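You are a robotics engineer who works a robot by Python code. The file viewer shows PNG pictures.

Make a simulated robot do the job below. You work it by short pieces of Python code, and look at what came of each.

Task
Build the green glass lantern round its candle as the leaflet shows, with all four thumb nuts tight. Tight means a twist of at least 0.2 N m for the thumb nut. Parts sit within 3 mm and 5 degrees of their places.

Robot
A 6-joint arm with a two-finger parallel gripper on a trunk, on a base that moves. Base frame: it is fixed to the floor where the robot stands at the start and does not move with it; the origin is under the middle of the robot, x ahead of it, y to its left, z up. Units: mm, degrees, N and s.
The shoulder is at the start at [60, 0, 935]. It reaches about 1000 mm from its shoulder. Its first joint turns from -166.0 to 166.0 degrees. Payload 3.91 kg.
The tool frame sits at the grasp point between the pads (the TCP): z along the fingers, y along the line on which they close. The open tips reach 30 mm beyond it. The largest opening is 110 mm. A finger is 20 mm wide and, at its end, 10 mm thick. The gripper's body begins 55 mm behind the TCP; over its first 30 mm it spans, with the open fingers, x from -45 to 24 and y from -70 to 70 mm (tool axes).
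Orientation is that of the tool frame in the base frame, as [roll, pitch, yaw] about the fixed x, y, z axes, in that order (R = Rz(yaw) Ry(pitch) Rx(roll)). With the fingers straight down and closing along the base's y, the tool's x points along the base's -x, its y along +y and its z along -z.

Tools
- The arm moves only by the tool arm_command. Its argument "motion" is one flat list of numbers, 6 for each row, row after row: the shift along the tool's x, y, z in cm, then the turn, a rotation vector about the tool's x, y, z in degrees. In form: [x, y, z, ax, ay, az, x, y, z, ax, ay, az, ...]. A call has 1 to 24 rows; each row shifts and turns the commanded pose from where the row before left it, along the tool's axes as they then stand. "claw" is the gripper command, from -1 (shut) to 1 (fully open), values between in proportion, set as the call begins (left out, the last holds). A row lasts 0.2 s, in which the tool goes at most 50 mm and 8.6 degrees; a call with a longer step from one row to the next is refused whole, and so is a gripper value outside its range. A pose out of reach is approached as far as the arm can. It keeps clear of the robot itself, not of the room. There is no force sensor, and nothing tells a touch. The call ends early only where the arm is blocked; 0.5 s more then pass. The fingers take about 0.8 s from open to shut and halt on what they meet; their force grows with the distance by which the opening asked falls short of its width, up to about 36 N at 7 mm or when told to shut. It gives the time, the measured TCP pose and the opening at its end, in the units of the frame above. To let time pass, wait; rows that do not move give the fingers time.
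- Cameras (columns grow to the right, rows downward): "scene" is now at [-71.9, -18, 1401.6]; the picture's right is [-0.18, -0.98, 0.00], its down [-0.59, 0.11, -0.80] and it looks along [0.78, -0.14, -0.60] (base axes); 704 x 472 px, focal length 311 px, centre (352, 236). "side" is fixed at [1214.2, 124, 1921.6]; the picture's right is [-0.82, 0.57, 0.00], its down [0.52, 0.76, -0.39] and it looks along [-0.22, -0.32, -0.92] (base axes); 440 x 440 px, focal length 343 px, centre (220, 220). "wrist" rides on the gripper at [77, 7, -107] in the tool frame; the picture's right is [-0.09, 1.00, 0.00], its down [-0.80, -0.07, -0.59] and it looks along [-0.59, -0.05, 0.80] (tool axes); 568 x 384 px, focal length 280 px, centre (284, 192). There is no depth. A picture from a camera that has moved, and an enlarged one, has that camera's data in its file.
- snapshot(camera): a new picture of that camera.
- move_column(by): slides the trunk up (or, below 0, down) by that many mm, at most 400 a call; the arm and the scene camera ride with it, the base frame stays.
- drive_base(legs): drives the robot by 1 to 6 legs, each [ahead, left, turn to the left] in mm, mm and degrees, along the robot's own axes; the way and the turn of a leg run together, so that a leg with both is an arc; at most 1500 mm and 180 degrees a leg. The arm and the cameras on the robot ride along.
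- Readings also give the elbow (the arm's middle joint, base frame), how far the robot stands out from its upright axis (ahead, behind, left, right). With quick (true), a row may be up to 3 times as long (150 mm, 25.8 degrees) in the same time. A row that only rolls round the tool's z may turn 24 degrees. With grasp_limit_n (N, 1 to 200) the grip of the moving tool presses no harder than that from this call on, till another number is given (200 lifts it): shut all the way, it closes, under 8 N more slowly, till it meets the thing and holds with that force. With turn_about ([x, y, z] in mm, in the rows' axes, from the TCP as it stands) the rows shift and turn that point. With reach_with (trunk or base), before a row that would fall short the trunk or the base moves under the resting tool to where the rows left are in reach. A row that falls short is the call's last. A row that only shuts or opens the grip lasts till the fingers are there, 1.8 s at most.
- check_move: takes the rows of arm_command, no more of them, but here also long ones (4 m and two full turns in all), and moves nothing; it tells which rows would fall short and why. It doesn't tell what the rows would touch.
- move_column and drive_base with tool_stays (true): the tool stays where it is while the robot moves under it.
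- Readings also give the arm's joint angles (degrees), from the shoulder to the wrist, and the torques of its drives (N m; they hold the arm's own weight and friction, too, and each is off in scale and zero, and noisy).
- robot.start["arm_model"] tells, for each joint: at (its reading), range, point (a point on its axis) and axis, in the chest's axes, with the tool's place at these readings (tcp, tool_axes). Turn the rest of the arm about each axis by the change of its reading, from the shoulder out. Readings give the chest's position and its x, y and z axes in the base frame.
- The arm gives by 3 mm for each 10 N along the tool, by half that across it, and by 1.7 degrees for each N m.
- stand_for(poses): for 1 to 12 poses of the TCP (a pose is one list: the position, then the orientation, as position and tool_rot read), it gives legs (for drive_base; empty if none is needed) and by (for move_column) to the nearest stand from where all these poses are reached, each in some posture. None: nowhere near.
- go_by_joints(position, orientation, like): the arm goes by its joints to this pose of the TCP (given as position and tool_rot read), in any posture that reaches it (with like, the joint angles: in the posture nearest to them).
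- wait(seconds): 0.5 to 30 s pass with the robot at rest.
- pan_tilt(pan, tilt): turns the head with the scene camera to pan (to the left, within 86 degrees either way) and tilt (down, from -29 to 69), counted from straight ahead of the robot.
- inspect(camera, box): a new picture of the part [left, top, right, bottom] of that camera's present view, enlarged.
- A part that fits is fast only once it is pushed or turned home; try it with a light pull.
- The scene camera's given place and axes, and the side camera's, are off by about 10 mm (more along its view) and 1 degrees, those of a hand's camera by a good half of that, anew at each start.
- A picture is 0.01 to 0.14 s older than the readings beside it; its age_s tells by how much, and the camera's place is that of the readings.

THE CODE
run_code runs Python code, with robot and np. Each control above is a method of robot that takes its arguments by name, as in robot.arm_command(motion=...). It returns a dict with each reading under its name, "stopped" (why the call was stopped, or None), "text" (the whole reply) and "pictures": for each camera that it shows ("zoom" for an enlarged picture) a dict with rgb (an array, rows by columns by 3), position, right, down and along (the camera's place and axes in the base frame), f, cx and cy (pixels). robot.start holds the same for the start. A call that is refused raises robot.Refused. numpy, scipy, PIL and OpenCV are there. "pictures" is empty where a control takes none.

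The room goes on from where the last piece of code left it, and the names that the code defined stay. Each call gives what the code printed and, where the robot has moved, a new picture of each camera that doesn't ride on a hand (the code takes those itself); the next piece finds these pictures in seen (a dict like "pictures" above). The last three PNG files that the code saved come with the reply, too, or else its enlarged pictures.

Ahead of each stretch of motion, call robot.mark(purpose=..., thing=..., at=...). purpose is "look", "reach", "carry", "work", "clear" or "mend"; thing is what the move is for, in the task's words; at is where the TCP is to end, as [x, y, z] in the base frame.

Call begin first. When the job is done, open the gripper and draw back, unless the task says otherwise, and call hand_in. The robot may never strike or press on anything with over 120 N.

Request:
begin()

```text
The code runs in /workdir/runs/start0.
clock: 0.0
position: [461.4, -63.5, 1091.8]
tool_rot: [-179.9, 0.0, 180.0]
opening: 109.9
joint angles: [-0.3, 12.4, 0.0, 80.5, 0.0, 87.1, 0.3]
joint torques: [0.18, -12.0, -0.3, -9.97, -0.89, 0.01, -0.13]
elbow: [104.0, 1.7, 1364.5]
trunk travel left (down, up): [-350.0, 190.0]
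robot x, y, heading: [1.3, 1.4, -0.0]
stands out: [506.0, 280.0, 280.0, 280.0]
chest position: [-1.3, 0.0, 936.0]
chest axes: [[1.0, 0.0, -0.0005], [0.0, 1.0, 0.0001], [0.0005, -0.0001, 1.0]]
head pan, tilt: [-10.4, 37.1]
at 0 s; pictures: scene, side
```

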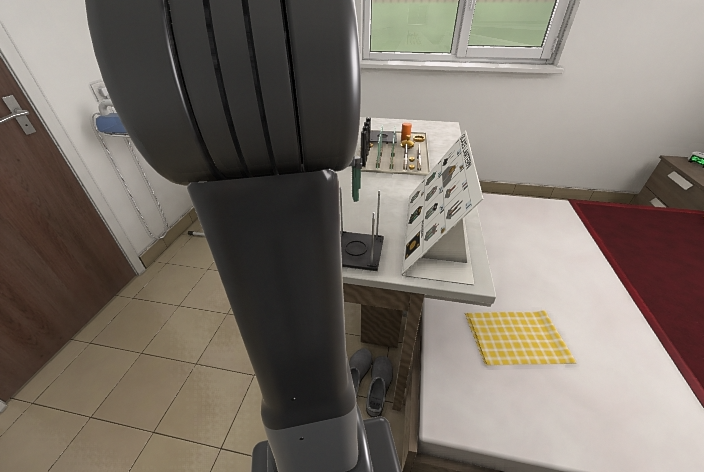

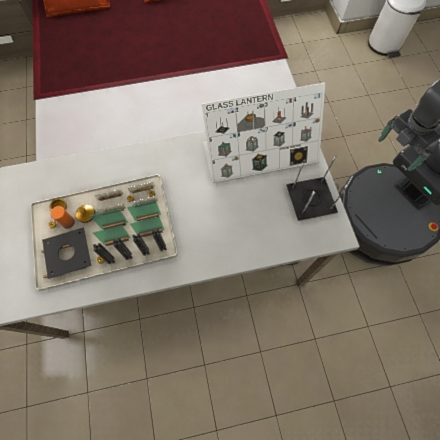

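```python
from PIL import Image
import json
print(robot.start.keys())
print(robot.start["arm_model"])
for k,v in robot.start["pictures"].items():
    print(k,{a:b for a,b in v.items() if a!='rgb'})
def sv(p,name,s=1):
    im=Image.fromarray(p['rgb'])
    if s!=1: im=im.resize((int(im.width*s),int(im.height*s)),Image.LANCZOS)
    im.save(name)
r=robot.inspect(camera="side",box=[195,75,335,190]); print(r['text']); z1=r['pictures']['zoom']; print(z1['rgb'].shape); sv(z1,'a.png')
r=robot.inspect(camera="side",box=[25,165,185,295]); z2=r['pictures']['zoom']; sv(z2,'b.png')
r=robot.inspect(camera="scene",box=[390,120,500,290]); z3=r['pictures']['zoom']; sv(z3,'c.png')
```

```text
dict_keys(['stopped', 'text', 'clock', 'position', 'tool_rot', 'opening', 'joint angles', 'joint torques', 'elbow', 'trunk travel left (down, up)', 'robot x, y, heading', 'stands out', 'chest position', 'chest axes', 'head pan, tilt', 'pictures', 'arm_model'])
{'at': [-0.25, 12.38, 0.0, 80.52, 0.0, 87.11, 0.26], 'range': [[-164.0, 164.0], [-84.0, 118.0], [0.0, 0.0], [2.0, 152.0], [-164.0, 164.0], [-115.0, 115.0], [-172.0, 172.0]], 'point': [[59.6, 0.1, -179.8], [59.5, 0.1, 0.2], [87.1, 0.2, 126.2], [102.6, 0.3, 430.9], [215.2, 0.8, 375.2], [460.0, -63.2, 362.9], [460.0, -63.2, 292.9]], 'axis': [[0.0005, -0.0001, -1.0], [-0.0044, 1.0, -0.0001], [0.0, 0.0, 0.0], [-0.0044, 1.0, -0.0001], [0.9987, 0.0044, -0.0501], [-0.0045, 1.0, -0.0002], [0.0004, -0.0002, -1.0]], 'slides': [False, False, False, False, False, False, False], 'tcp': [460.0, -63.2, 157.9], 'tool_axes': [[-1.0, 0.0001, -0.0004], [0.0001, 1.0, -0.0002], [0.0004, -0.0002, -1.0]]}
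scene {'position': array([ -71.9,  -18. , 1401.6]), 'right': array([-0.1806, -0.9836,  0.    ]), 'down': array([-0.5932,  0.1089, -0.7976]), 'along': array([ 0.7845, -0.144 , -0.6031]), 'f': 310.6, 'cx': 352.0, 'cy': 236.0, 'age_s': 0.049}
wrist {'position': array([ 384.4,  -56.1, 1199.3]), 'right': array([ 0.0871,  0.9962, -0.0013]), 'down': array([ 0.8016, -0.0693,  0.5939]), 'along': array([ 0.5915, -0.0528, -0.8046]), 'f': 280.3, 'cx': 284.0, 'cy': 192.0, 'age_s': 0.022}
side {'position': array([1214.2,  124. , 1921.6]), 'right': array([-0.8235,  0.5673,  0.    ]), 'down': array([ 0.5228,  0.7589, -0.3884]), 'along': array([-0.2203, -0.3199, -0.9215]), 'f': 342.8, 'cx': 220.0, 'cy': 220.0, 'age_s': 0.044}
3.14 times; it has an f, cx and cy of its own
(440, 440, 3)
at 0 s; pictures: a.png, b.png, c.png
```

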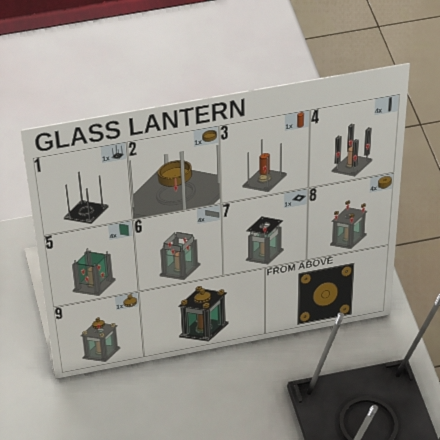

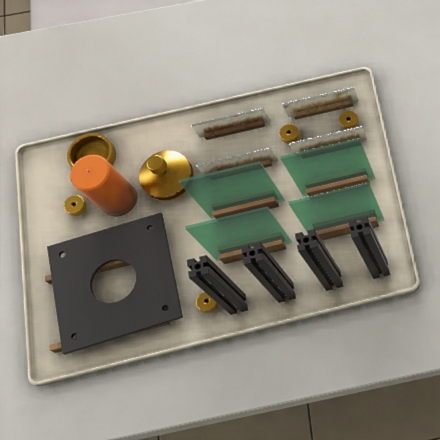

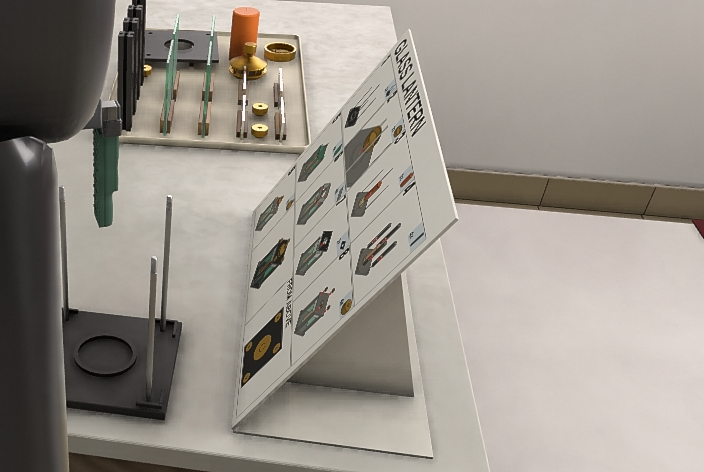

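```python
for n,b in zip('abc',[[200,100,270,170],[255,90,328,163],[200,125,270,195]]):
    r=robot.inspect(camera="side",box=b); sv(r['pictures']['zoom'],n+'.png',2.2)
```

```text
at 0 s; pictures: a.png, b.png, c.png
```

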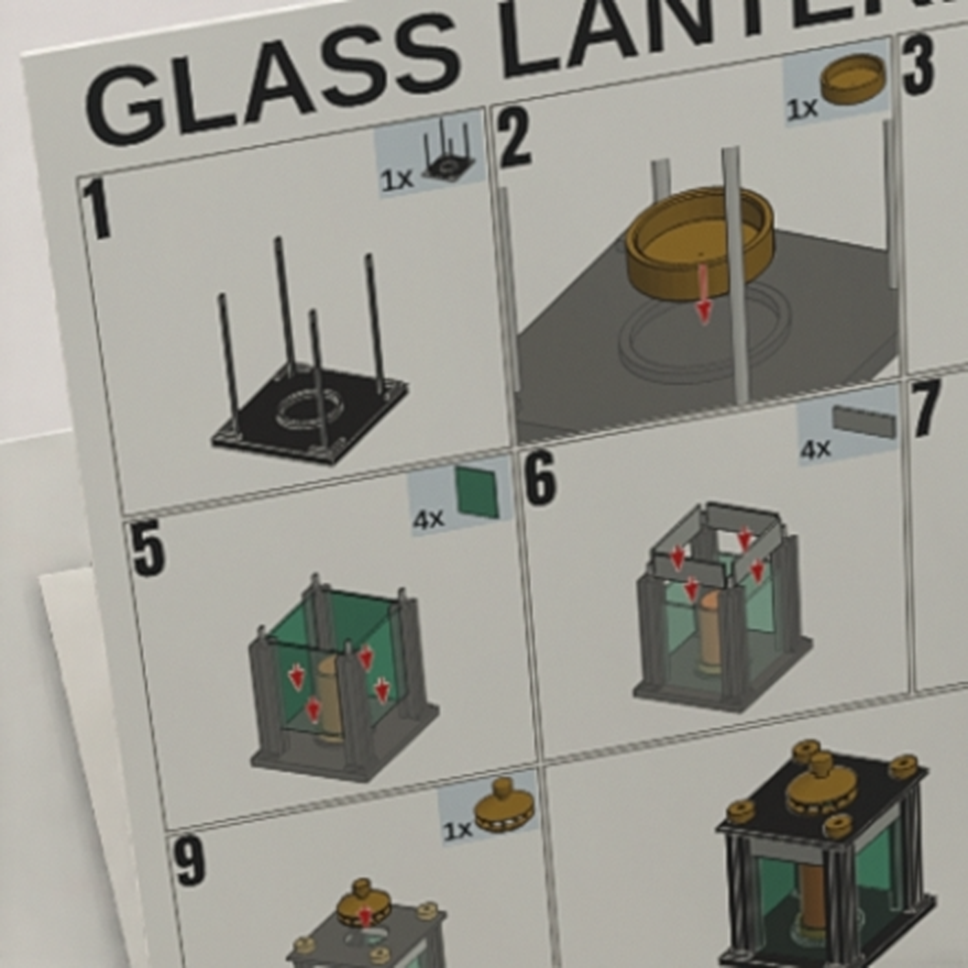

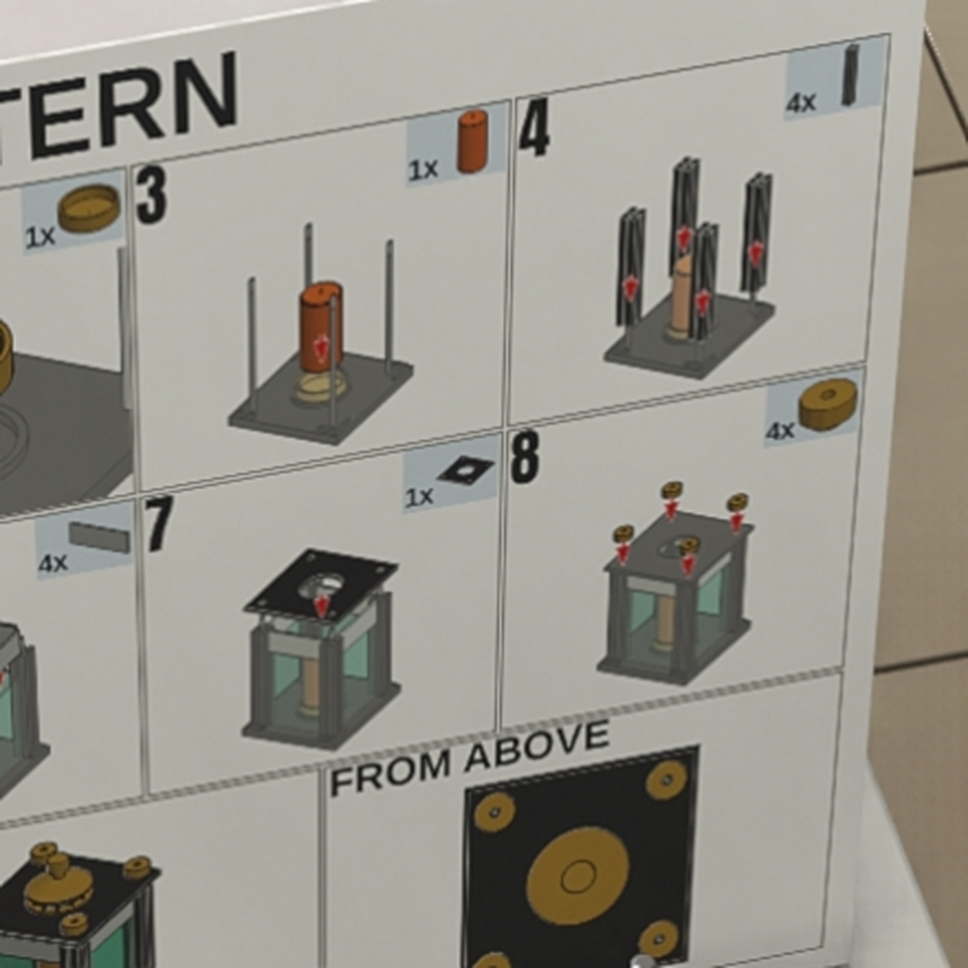

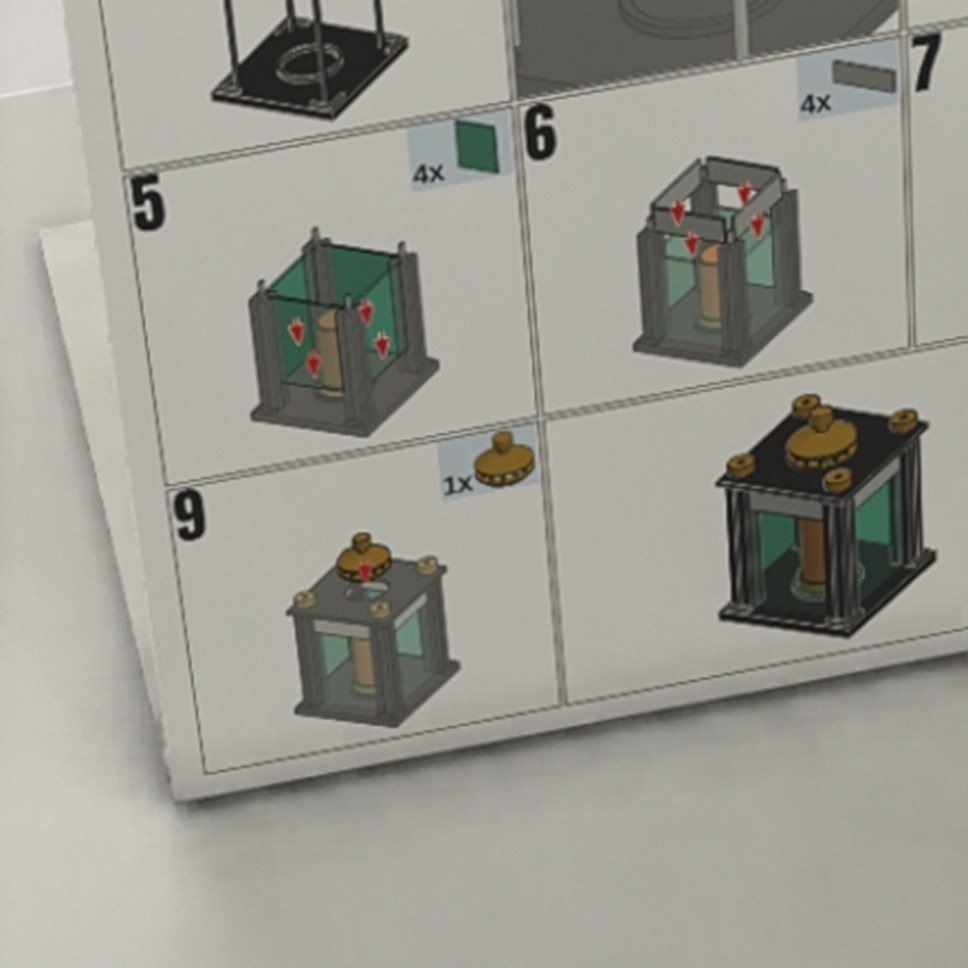

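```python
Z={}
for n,b in zip('abc',[[30,190,103,290],[85,172,178,272],[275,150,350,225]]):
    r=robot.inspect(camera="side",box=b); Z[n]=r['pictures']['zoom']; sv(Z[n],n+'.png',2.4)
    print({a:b for a,b in Z[n].items() if a!='rgb'})
```

```text
{'position': array([1214.2,  124. , 1921.6]), 'right': array([-0.8235,  0.5673,  0.    ]), 'down': array([ 0.5228,  0.7589, -0.3884]), 'along': array([-0.2203, -0.3199, -0.9215]), 'f': 1508.1, 'cx': 895.4, 'cy': 132.0, 'age_s': 0.044}
{'position': array([1214.2,  124. , 1921.6]), 'right': array([-0.8235,  0.5673,  0.    ]), 'down': array([ 0.5228,  0.7589, -0.3884]), 'along': array([-0.2203, -0.3199, -0.9215]), 'f': 1508.1, 'cx': 609.4, 'cy': 211.2, 'age_s': 0.044}
{'position': array([1214.2,  124. , 1921.6]), 'right': array([-0.8235,  0.5673,  0.    ]), 'down': array([ 0.5228,  0.7589, -0.3884]), 'along': array([-0.2203, -0.3199, -0.9215]), 'f': 2010.8, 'cx': -322.7, 'cy': 410.7, 'age_s': 0.044}
at 0 s; pictures: a.png, b.png, c.png
```

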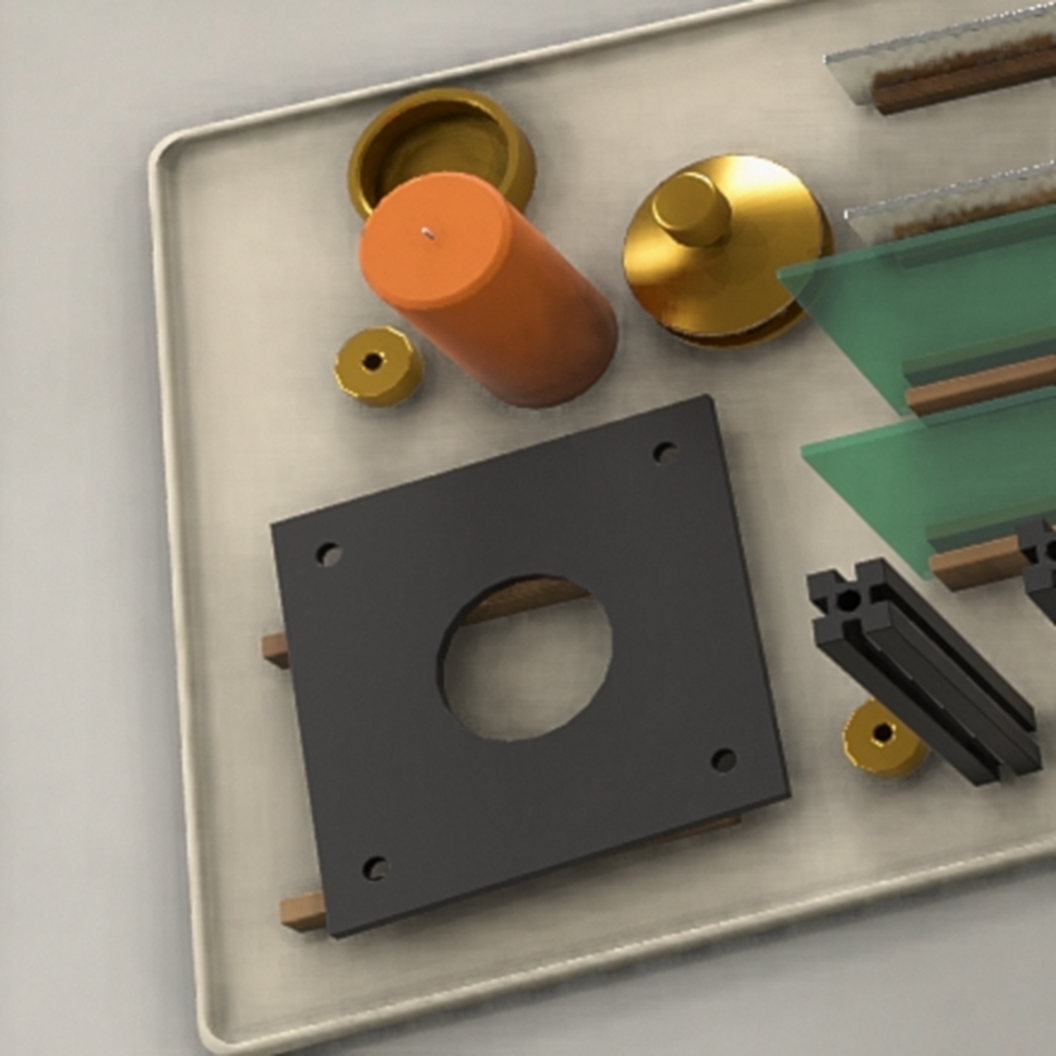

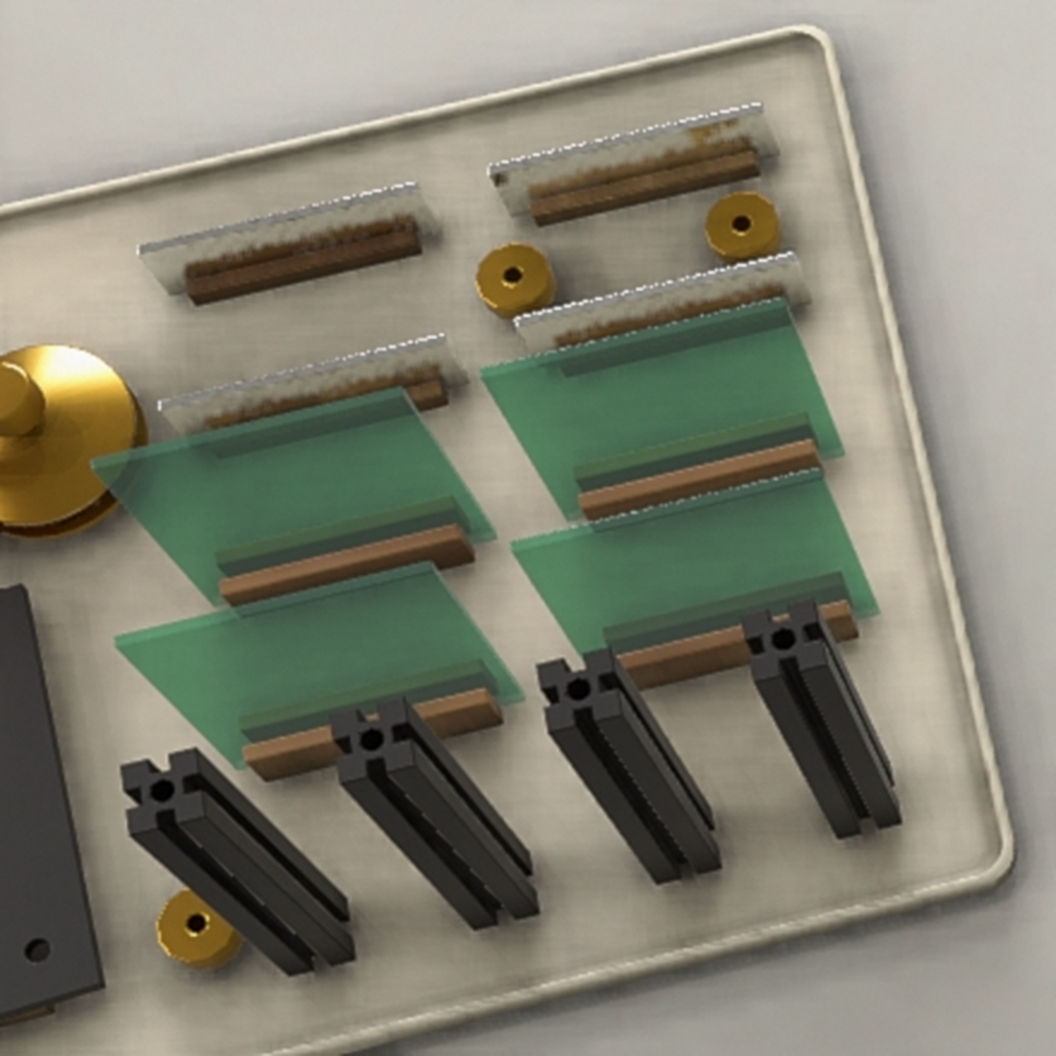

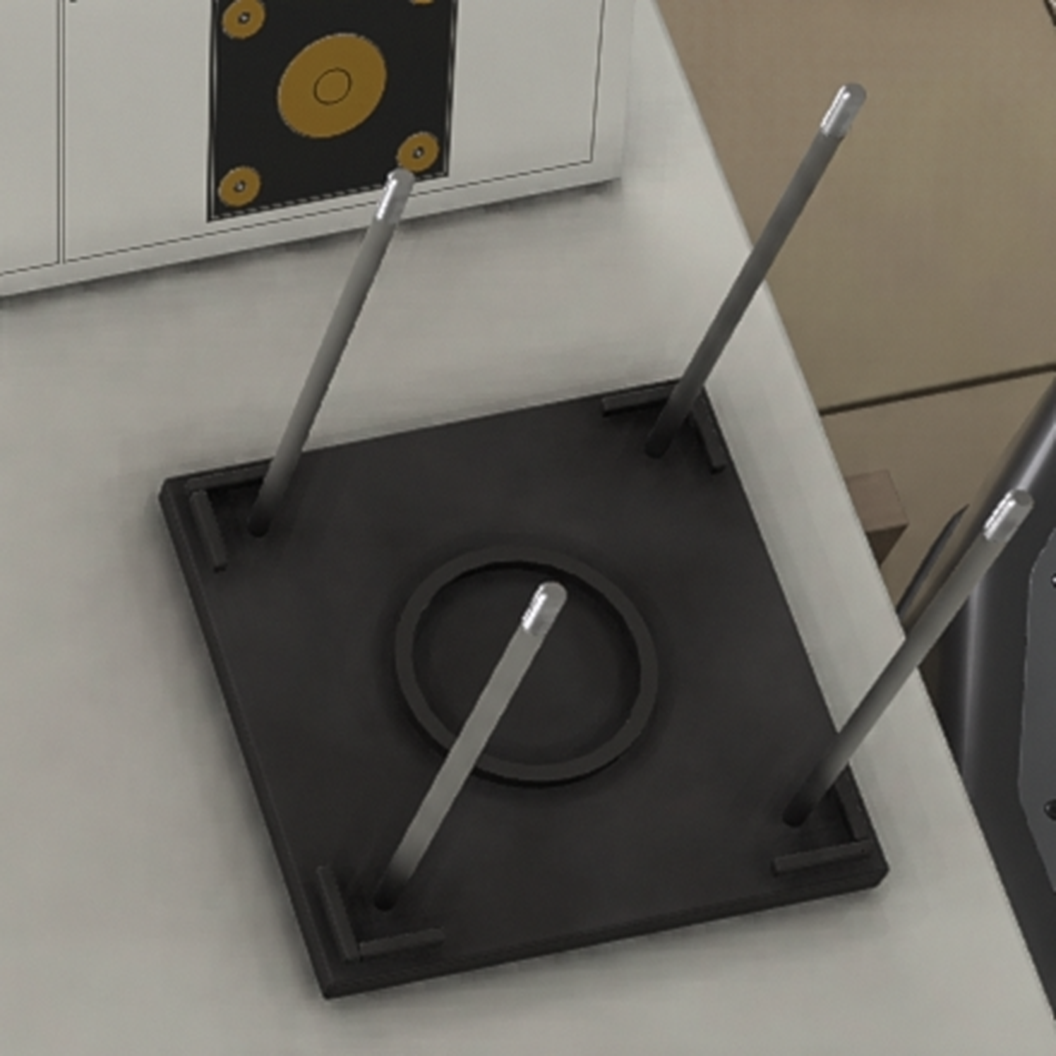

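```python
r=robot.snapshot(camera="wrist"); W0=r['pictures']['wrist']; sv(W0,'a.png',2); print(r['text'], r.keys())
r=robot.inspect(camera="scene",box=[330,105,447,183]); Z['s1']=r['pictures']['zoom']; sv(Z['s1'],'b.png',1.8)
r=robot.inspect(camera="scene",box=[300,180,430,280]); Z['s2']=r['pictures']['zoom']; sv(Z['s2'],'c.png',1.8)
for k in ['s1','s2']: print({a:b for a,b in Z[k].items() if a!='rgb'})
```

```text
taken dict_keys(['stopped', 'text', 'taken', 'pictures'])
{'position': array([ -71.9,  -18. , 1401.6]), 'right': array([-0.1806, -0.9836,  0.    ]), 'down': array([-0.5932,  0.1089, -0.7976]), 'along': array([ 0.7845, -0.144 , -0.6031]), 'f': 1869.0, 'cx': 132.4, 'cy': 789.6, 'age_s': 0.049}
{'position': array([ -71.9,  -18. , 1401.6]), 'right': array([-0.1806, -0.9836,  0.    ]), 'down': array([-0.5932,  0.1089, -0.7976]), 'along': array([ 0.7845, -0.144 , -0.6031]), 'f': 1466.1, 'cx': 290.6, 'cy': 264.3, 'age_s': 0.049}
at 0 s; pictures: a.png, b.png, c.png
```

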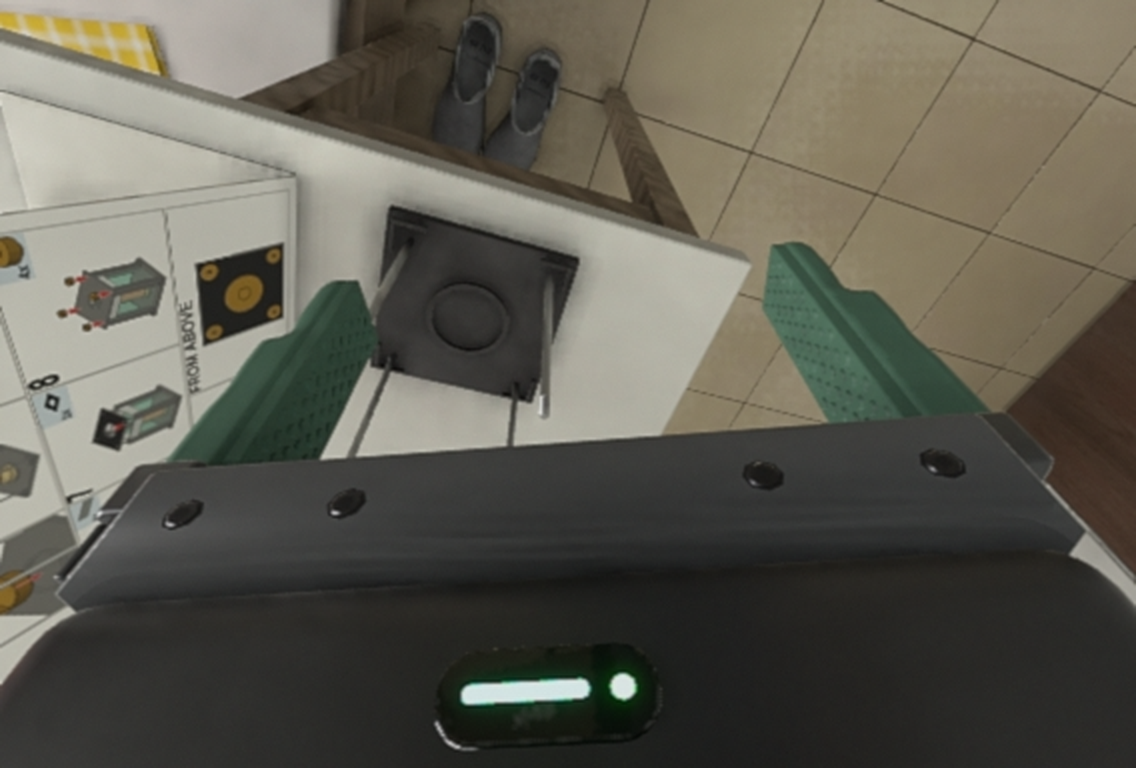

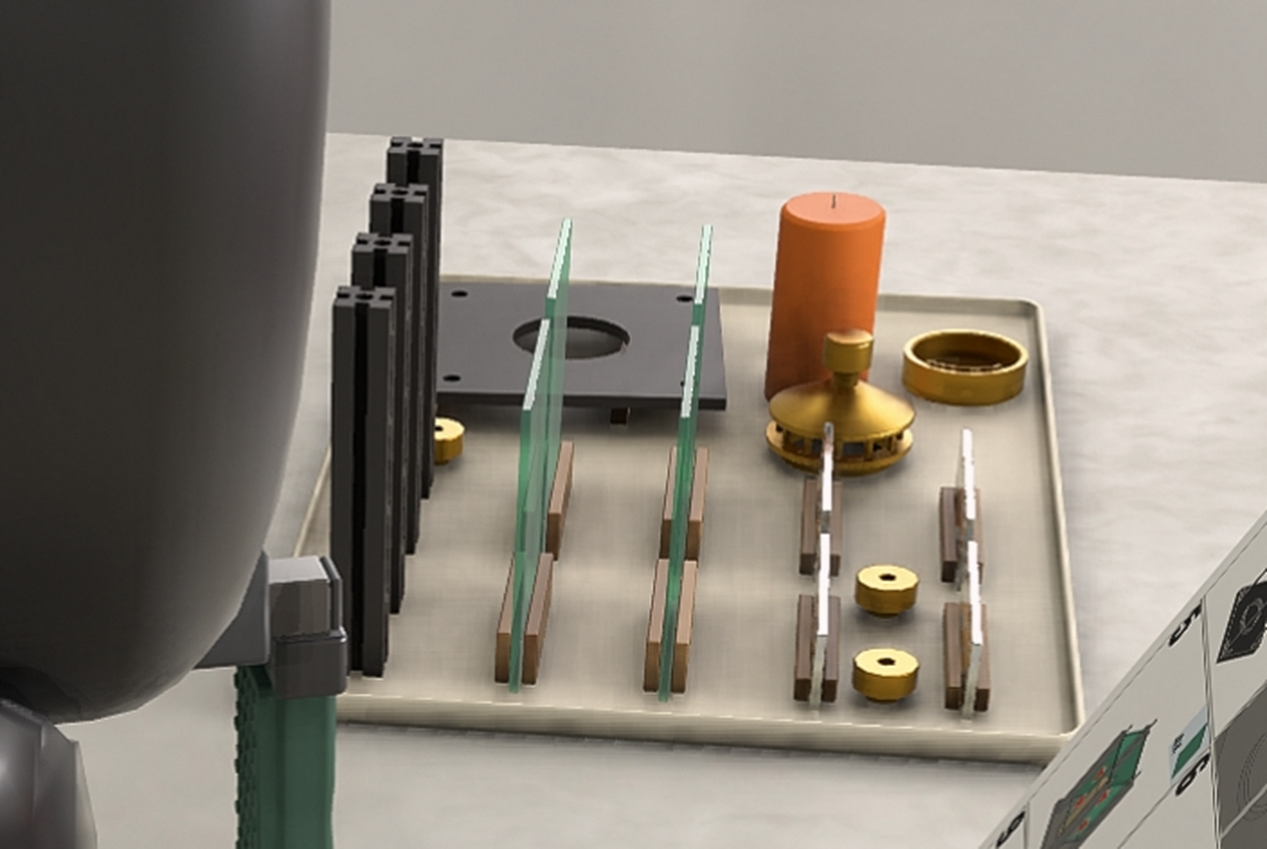

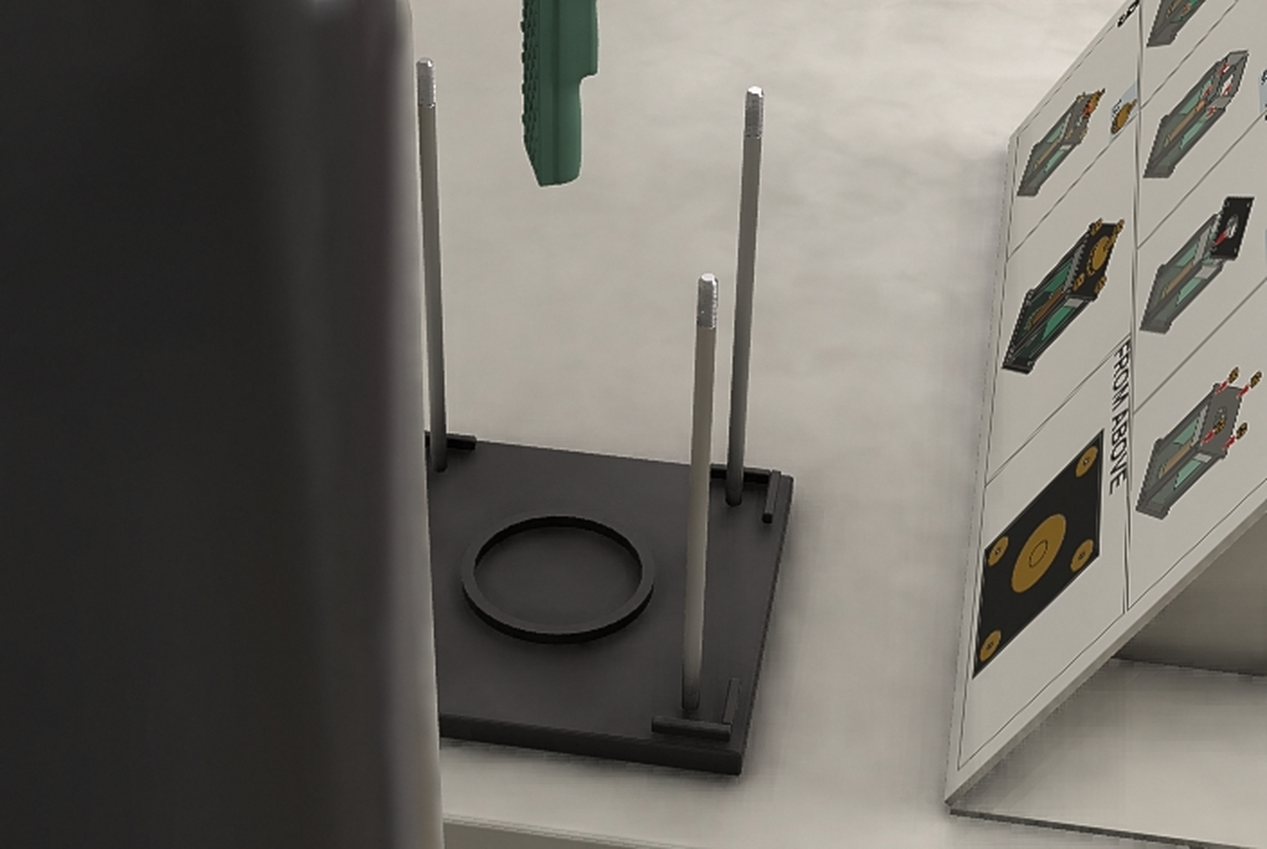

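```python
from scipy.spatial.transform import Rotation as Rot
np.set_printoptions(precision=2,suppress=True,linewidth=160)
def ray(p,u,v,s=1):
    u=u/s; v=v/s
    d=p['along']+p['right']*(u-p['cx'])/p['f']+p['down']*(v-p['cy'])/p['f']
    return np.array(p['position'],float),d/np.linalg.norm(d)
def tri(*rs):
    A=np.zeros((3,3));b=np.zeros(3)
    for o,d in rs:
        M=np.eye(3)-np.outer(d,d);A+=M;b+=M@o
    x=np.linalg.solve(A,b)
    return x,[round(float(np.linalg.norm(np.cross(x-o,d))),1) for o,d in rs]
def onz(r,z):
    o,d=r; return o+d*(z-o[2])/d[2]
def proj(p,X,s=1):
    X=np.asarray(X,float)-p['position']
    z=X@p['along']
    return np.stack([p['cx']+p['f']*(X@p['right'])/z,p['cy']+p['f']*(X@p['down'])/z],-1)*s
for n,a,b in [('At',(400,180),(755,92)),('Bt',(850,95),(708,278)),('Ct',(548,592),(425,63)),('Ab',(258,527),(734,500)),('Bb',(655,450),(690,706)),('Cb',(385,900),(440,467))]:
    print(n,*tri(ray(Z['c'],*a,2.4),ray(Z['s2'],*b,1.8)))
for n,a,w in [('Dt',(1017,498),(544,412)),('Bb',(655,450),(410,242)),('Ab',(258,527),(388,362)),('Cb',(385,900),(516,390)),('ring',(526,663),(468,317))]:
    print(n,*tri(ray(Z['c'],*a,2.4),ray(W0,*w,2)))
for n,k,a,b in [('candle','a',(432,238),(834,208)),('dish','a',(440,168),(965,352)),('cap','a',(686,201),(849,337)),('post1','b',(783,639),(365,294)),('post2','b',(579,689),(382,241)),('post3','b',(371,739),(399,191)),('post4','b',(162,791),(415,145)),('nut1','b',(741,223),(886,661)),('nut2','b',(513,275),(887,577)),('lidhole','a',(328,554),(684,298)),('lidhole2','a',(375,868),(459,294)),('lidhole3','a',(724,761),(451,378)),
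  ('pane near L','b',(820,473),(527,408)),('pane near L','b',(513,545),(545,322)),('pane near R','b',(786,300),(686,415)),('far','b',(92,463),(707,228)),('far','b',(116,640),(567,220)),('strip','b',(761,104),(977,643)),('strip','b',(139,249),(967,432))]:
    print(n,*tri(ray(Z[k],*a,2.4),ray(Z['s1'],*b,1.8)))
```

```text
At [ 656.39 -221.12  984.24] [7.1, 7.1]
Bt [ 555.44 -181.02  981.87] [7.2, 7.2]
Ct [ 698.21 -120.73  983.42] [5.9, 5.9]
Ab [ 656.21 -221.66  818.15] [7.7, 7.7]
Bb [ 554.94 -181.45  815.04] [7.7, 7.7]
Cb [ 697.38 -121.23  816.96] [7.1, 7.1]
Dt [580.62 -83.35 956.22] [3.8, 3.8]
Bb [ 540.13 -185.81  790.04] [5.5, 5.5]
Ab [ 643.67 -228.66  794.82] [7.6, 7.6]
Cb [ 685.78 -125.07  791.7 ] [5.5, 5.5]
ring [ 609.53 -156.1   787.91] [4.3, 4.3]
candle [1388.06 -550.17  920.8 ] [8.8, 8.8]
dish [1387.57 -620.17  850.45] [10.0, 10.0]
cap [1322.75 -539.4   885.78] [8.5, 8.5]
post1 [1166.36 -287.51  973.2 ] [6.8, 6.8]
post2 [1220.8  -306.09  974.75] [6.7, 6.7]
post3 [1275.36 -325.07  976.39] [6.6, 6.6]
post4 [1329.64 -343.81  977.69] [6.8, 6.8]
nut1 [1094.9  -483.19  839.81] [8.1, 8.1]
nut2 [1167.58 -508.42  842.08] [8.3, 8.3]
lidhole [1471.13 -510.66  855.88] [8.2, 8.2]
lidhole2 [1500.3  -408.16  855.34] [6.9, 6.9]
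lidhole3 [1399.67 -380.47  851.92] [7.0, 7.0]
pane near L [1128.72 -342.07  938.95] [7.4, 7.4]
pane near L [1214.9  -371.93  940.61] [6.8, 6.8]
pane near R [1107.86 -397.44  939.64] [8.0, 8.0]
far [1304.53 -464.92  943.66] [7.6, 7.6]
far [1323.79 -409.32  944.59] [7.2, 7.2]
strip [1068.51 -508.75  856.8 ] [8.0, 8.0]
strip [1264.91 -575.69  861.78] [8.7, 8.7]
at 0 s; pictures: none, as the robot has not moved
```

```python
import time
S0=robot.start['pictures']['scene']; D0=robot.start['pictures']['side']
for uv in [(0,405),(140,272),(200,215),(190,235)]: print('wall',onz(ray(S0,*uv),0))
for uv in [(358,248),(0,325),(325,130),(0,166)]: print('table',onz(ray(D0,*uv),790),onz(ray(D0,*uv),810))
for uv in [(300,285),(66,336),(0,439),(439,439),(220,439),(439,300)]: print('floor',onz(ray(D0,*uv),0))
print('wrist table corner',tri(ray(W0,750,266,2),ray(D0,358,248)))
print('wrist leg foot',onz(ray(W0,615,92,2),0))
r=robot.inspect(camera="side",box=[270,60,440,300]); Z['rb']=r['pictures']['zoom']; sv(Z['rb'],'a.png',2.4)
r=robot.inspect(camera="side",box=[365,95,440,175]); Z['gr']=r['pictures']['zoom']; sv(Z['gr'],'b.png',2.4)
sv(S0,'c.png',2)
```

```text
wall [ 828.74 1373.97    0.  ]
wall [1618.8  1070.11    0.  ]
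wall [2258.23  824.19    0.  ]
wall [1983.37  842.44    0.  ]
table [609.82  88.94 790.  ] [620.5   89.56 810.  ]
table [1723.56 -367.07  790.  ] [1714.55 -358.4   810.  ]
table [ 372.2 -352.9  790. ] [ 387.08 -344.47  810.  ]
table [1511.26 -932.9   790.  ] [1506.01 -914.22  810.  ]
floor [609.13  39.79  -0.  ]
floor [1810.17 -456.26   -0.  ]
floor [2269.27 -203.19    0.  ]
floor [536.66 990.39   0.  ]
floor [1400.99  394.96    0.  ]
floor [ 28.76 540.98   0.  ]
wrist table corner (array([595.99,  83.36, 760.51]), [5.0, 5.0])
wrist leg foot [579.54  15.83   0.  ]
at 0 s; pictures: a.png, b.png, c.png
```

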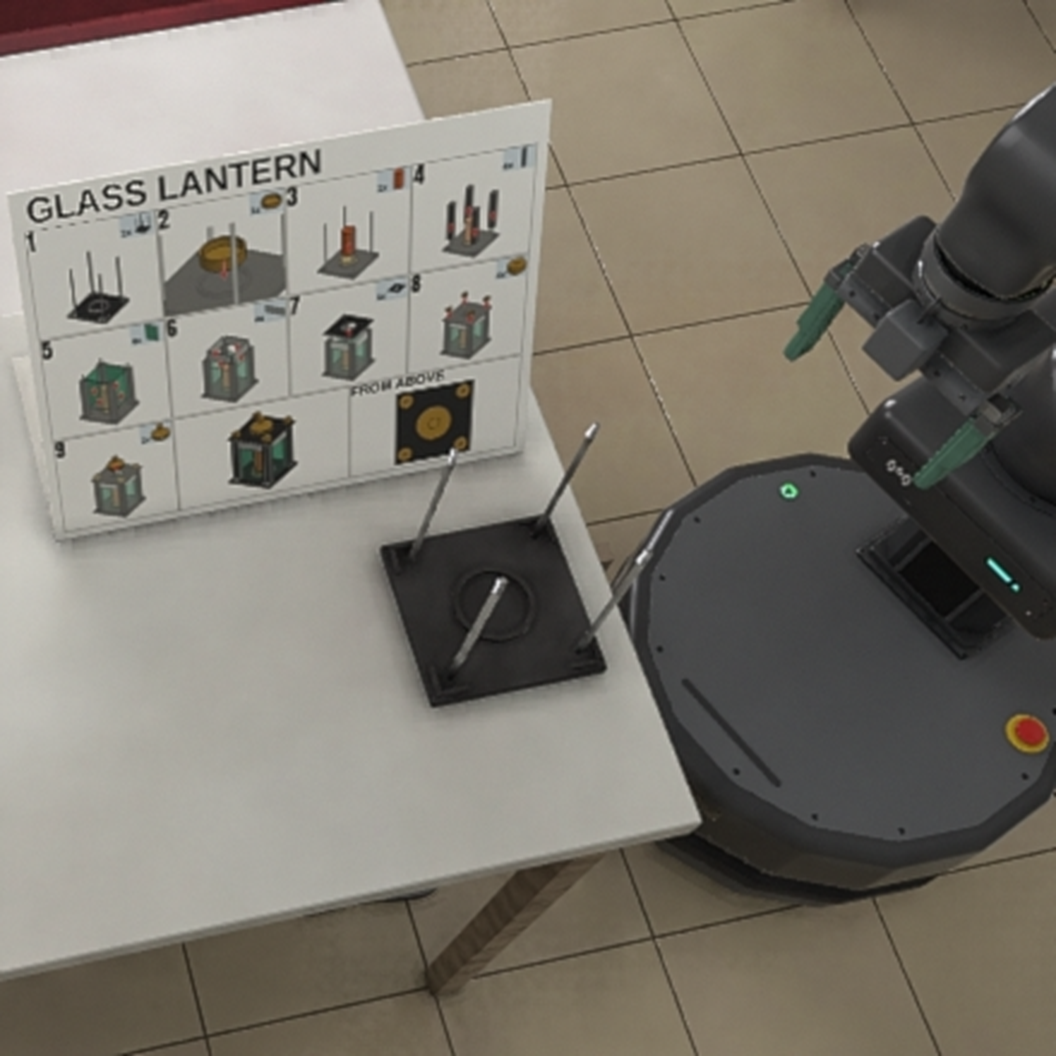

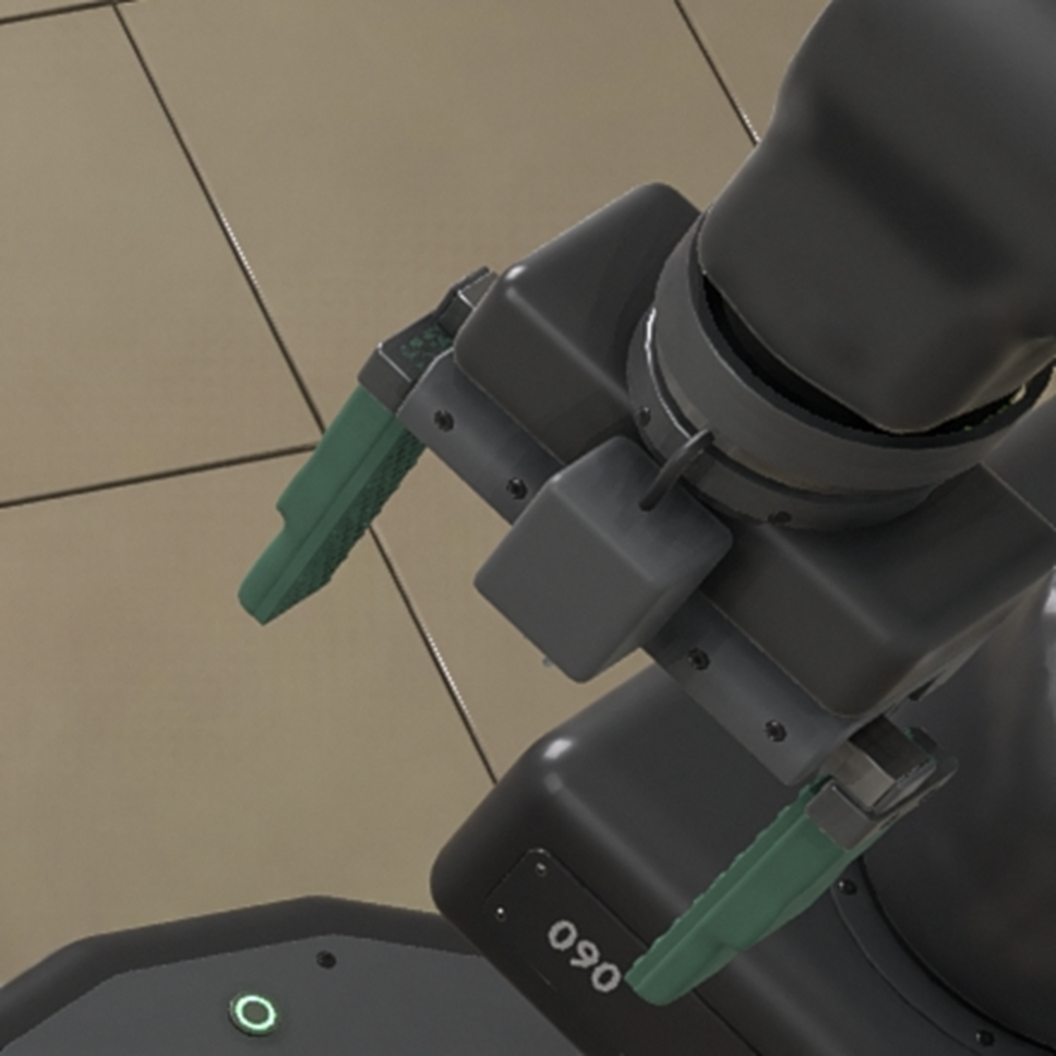

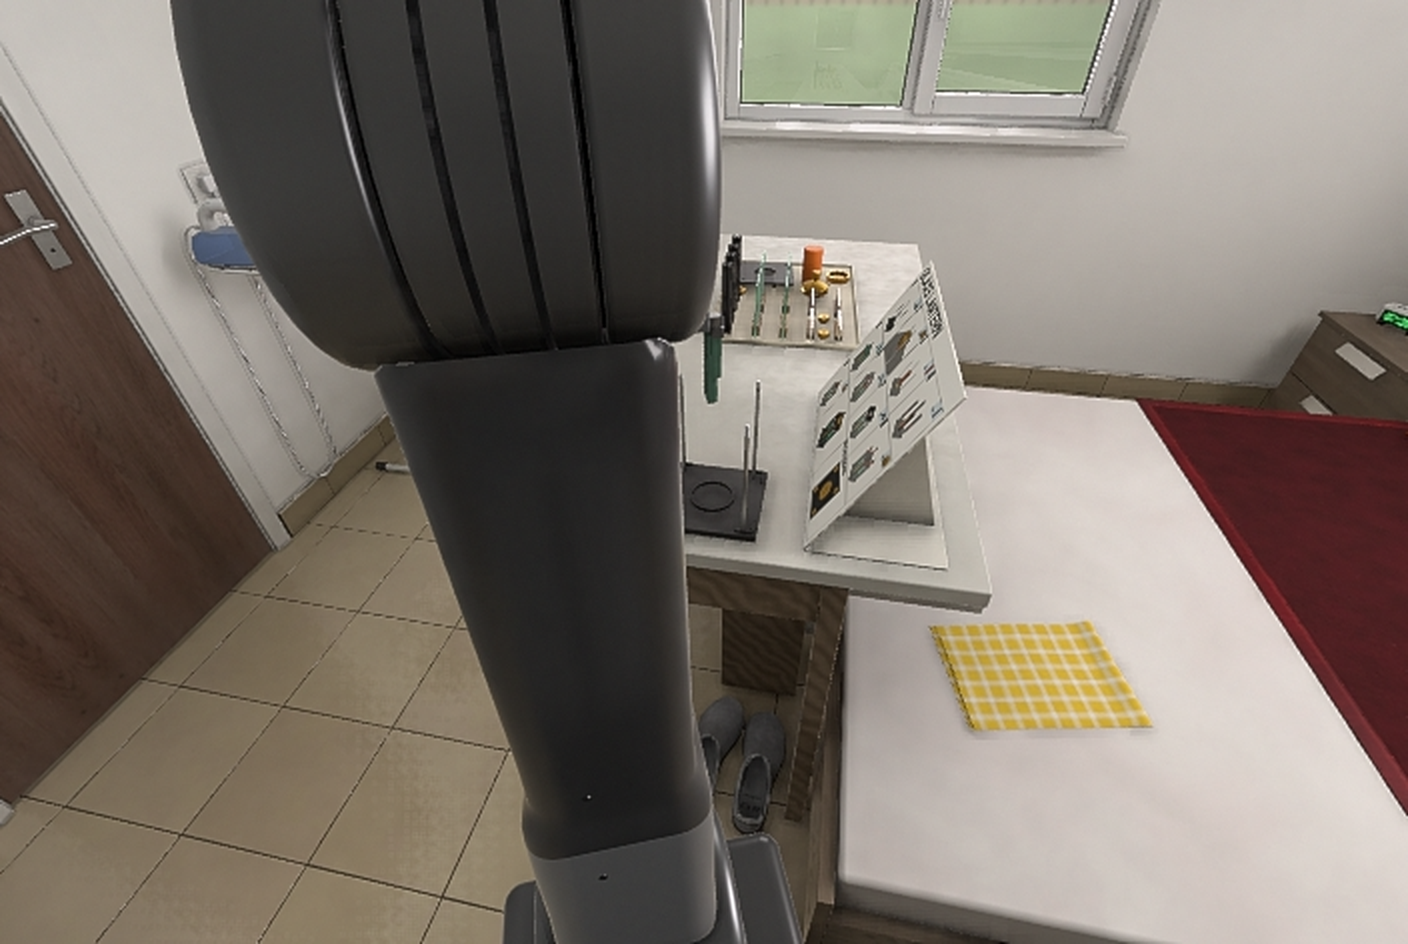

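```python
th=np.radians(-22); U=np.array([np.cos(th),np.sin(th),0]); V=np.array([-np.sin(th),np.cos(th),0])
def uv(X): return np.array([X@U,X@V,X[2]])
for p in [(722,682),(797,695),(722,700),(700,760),(795,820),(750,828)]: print('under',p,uv(onz(ray(S0,*p,2),0)))
print('slipper side',uv(onz(ray(Z['rb'],430,893,2.4),30)),uv(onz(ray(Z['rb'],300,912,2.4),30)))
for z in [700,756,800]:
    print('chest',z,onz(ray(Z['gr'],555,748,2.4),z),onz(ray(Z['rb'],1035,600,2.4),z),onz(ray(S0,775,843,2),z),onz(ray(S0,510,890,2),z))
print(tri(ray(Z['gr'],555,748,2.4),ray(S0,775,843,2)))
print('tips',proj(D0,[461.4,-63.5-60,1061.8]),proj(Z['gr'],[461.4,-63.5-60,1061.8],2.4),proj(Z['gr'],[461.4,-63.5+60,1061.8],2.4))
r=robot.inspect(camera="scene",box=[320,280,450,440]); sv(r['pictures']['zoom'],'a.png',1.8)
r=robot.inspect(camera="wrist",box=[150,0,370,130]); sv(r['pictures']['zoom'],'b.png',2)
```

```text
under (722, 682) [883.47 102.51   0.  ]
under (797, 695) [884.53 -90.62   0.  ]
under (722, 700) [832.35  93.24   0.  ]
under (700, 760) [669.23 115.51   0.  ]
under (795, 820) [ 580.59 -111.79    0.  ]
under (750, 828) [545.07 -19.38   0.  ]
slipper side [532.29 146.63  30.  ] [703.15 134.37  30.  ]
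chest 700 [ 111.53 -121.89  700.  ] [158.3  102.15 700.  ] [ 194.31 -142.39  700.  ] [200.01 127.55 700.  ]
chest 756 [ 162.08 -110.61  756.  ] [206.71 103.15 756.  ] [ 173.06 -132.46  756.  ] [178.31 115.93 756.  ]
chest 800 [ 201.79 -101.76  800.  ] [244.74 103.94 800.  ] [ 156.37 -124.66  800.  ] [161.26 106.8  800.  ]
(array([ 168.68, -119.85,  765.06]), [10.8, 10.8])
tips [378.47 138.23] [243.54 570.72] [632.25 941.72]
at 0 s; pictures: a.png, b.png
```

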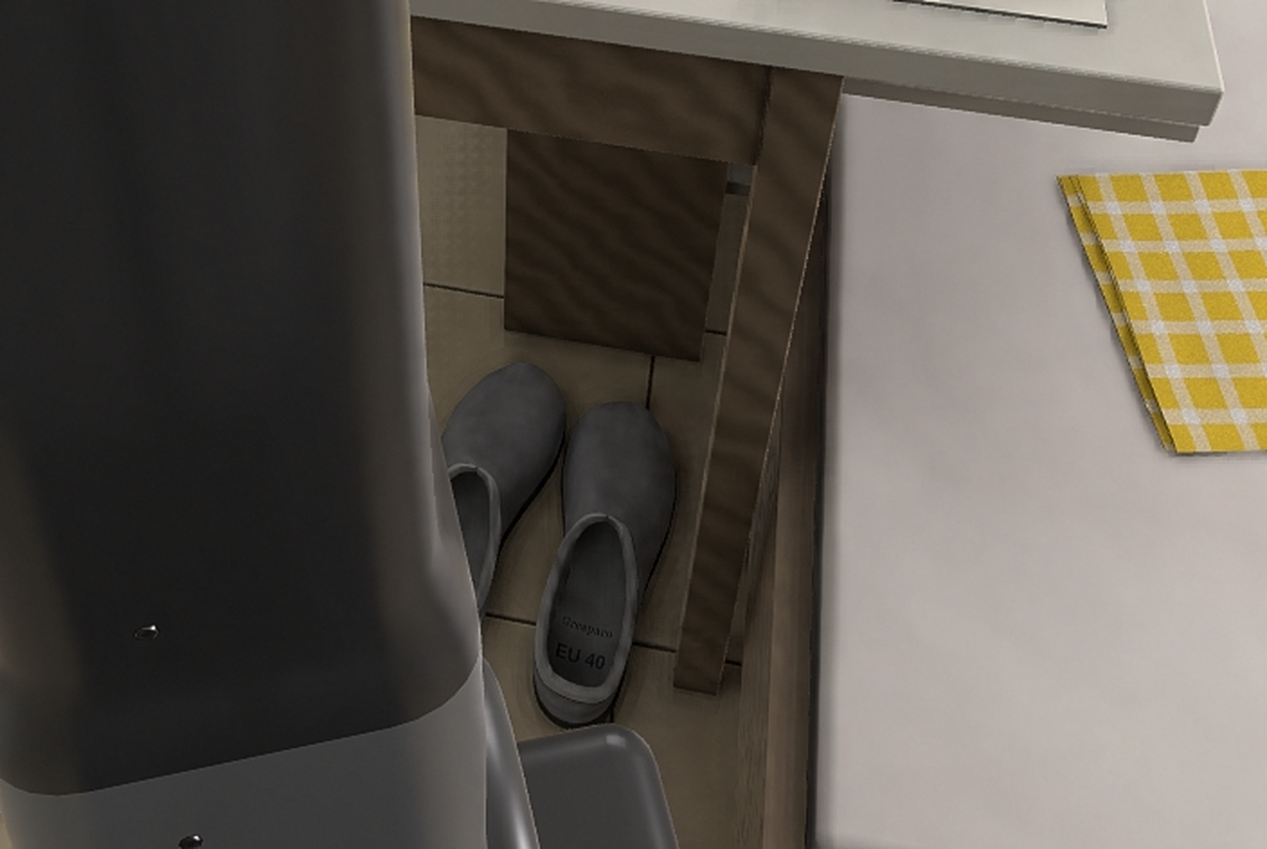

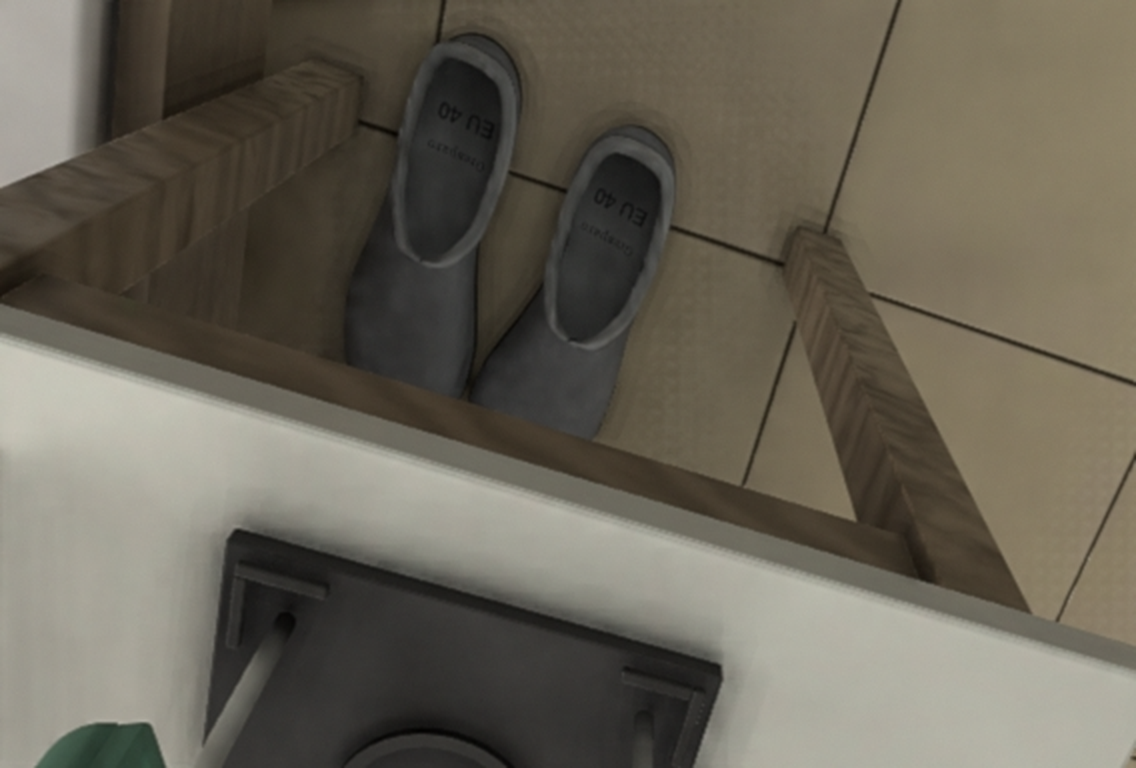

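```python
def W(u,v,z=0): return u*U+v*V+np.array([0,0,z])
def leg(p0,h0,p1,h1):
    d=Rot.from_euler('z',-h0,degrees=True).apply(p1-p0)[:2]; t=np.radians(h1-h0)
    if abs(t)>1e-6:
        M=np.array([[np.sin(t),-(1-np.cos(t))],[1-np.cos(t),np.sin(t)]])/t; d=np.linalg.solve(M,d)
    return [float(d[0]),float(d[1]),float(h1-h0)]
P1=W(340,680); P2=W(1058,560)
legs=[leg(np.zeros(3),0,P1,-15),leg(P1,-15,P2,-100)]
print(P1,P2,legs)
robot.mark(purpose="reach",thing="candle dish",at=[1380,-615,830])
r=robot.move_column(by=160); print(r['text'])
r=robot.drive_base(legs=legs); print(r['text'])
```

```text
[569.97 503.12   0.  ] [1190.74  122.89    0.  ] [[500.85771917746945, 574.8514422163016, -15.0], [718.3007196459877, 350.52179534107165, -85.0]]
clock: 2.2
position: [460.3, -63.8, 1251.7]
tool_rot: [180.0, -0.3, -179.9]
opening: 109.9
joint angles: [-0.2, 12.5, 0.0, 80.7, 0.0, 87.0, 0.3]
joint torques: [-0.07, -12.56, -0.16, -9.84, -0.83, 0.06, -0.06]
elbow: [101.9, 1.3, 1526.4]
trunk travel left (down, up): [-510.0, 30.0]
robot x, y, heading: [1.3, 1.4, -0.0]
stands out: [506.0, 280.0, 280.0, 280.0]
chest position: [-0.1, -0.1, 1096.2]
chest axes: [[1.0, 0.0, -0.0005], [0.0, 1.0, 0.0001], [0.0005, -0.0001, 1.0]]
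head pan, tilt: [-10.4, 37.0]
clock: 10.3
position: [1026.7, -340.3, 1252.5]
tool_rot: [-179.9, 0.0, 78.2]
opening: 109.9
joint angles: [-0.2, 12.4, 0.0, 80.5, 0.0, 87.1, 0.3]
joint torques: [0.08, -11.37, 0.23, -10.51, -0.89, -0.14, -0.08]
elbow: [1163.4, -3.2, 1525.6]
trunk travel left (down, up): [-510.0, 30.0]
robot x, y, heading: [1183.3, 98.7, -101.7]
stands out: [506.0, 280.0, 280.0, 280.0]
chest position: [1183.5, 97.2, 1095.4]
chest axes: [[-0.2051, -0.9787, -0.0002], [0.9787, -0.2051, 0.0002], [-0.0003, -0.0002, 1.0]]
head pan, tilt: [-10.4, 37.1]
cut short: leg 2
at 10 s; pictures: scene, side
```

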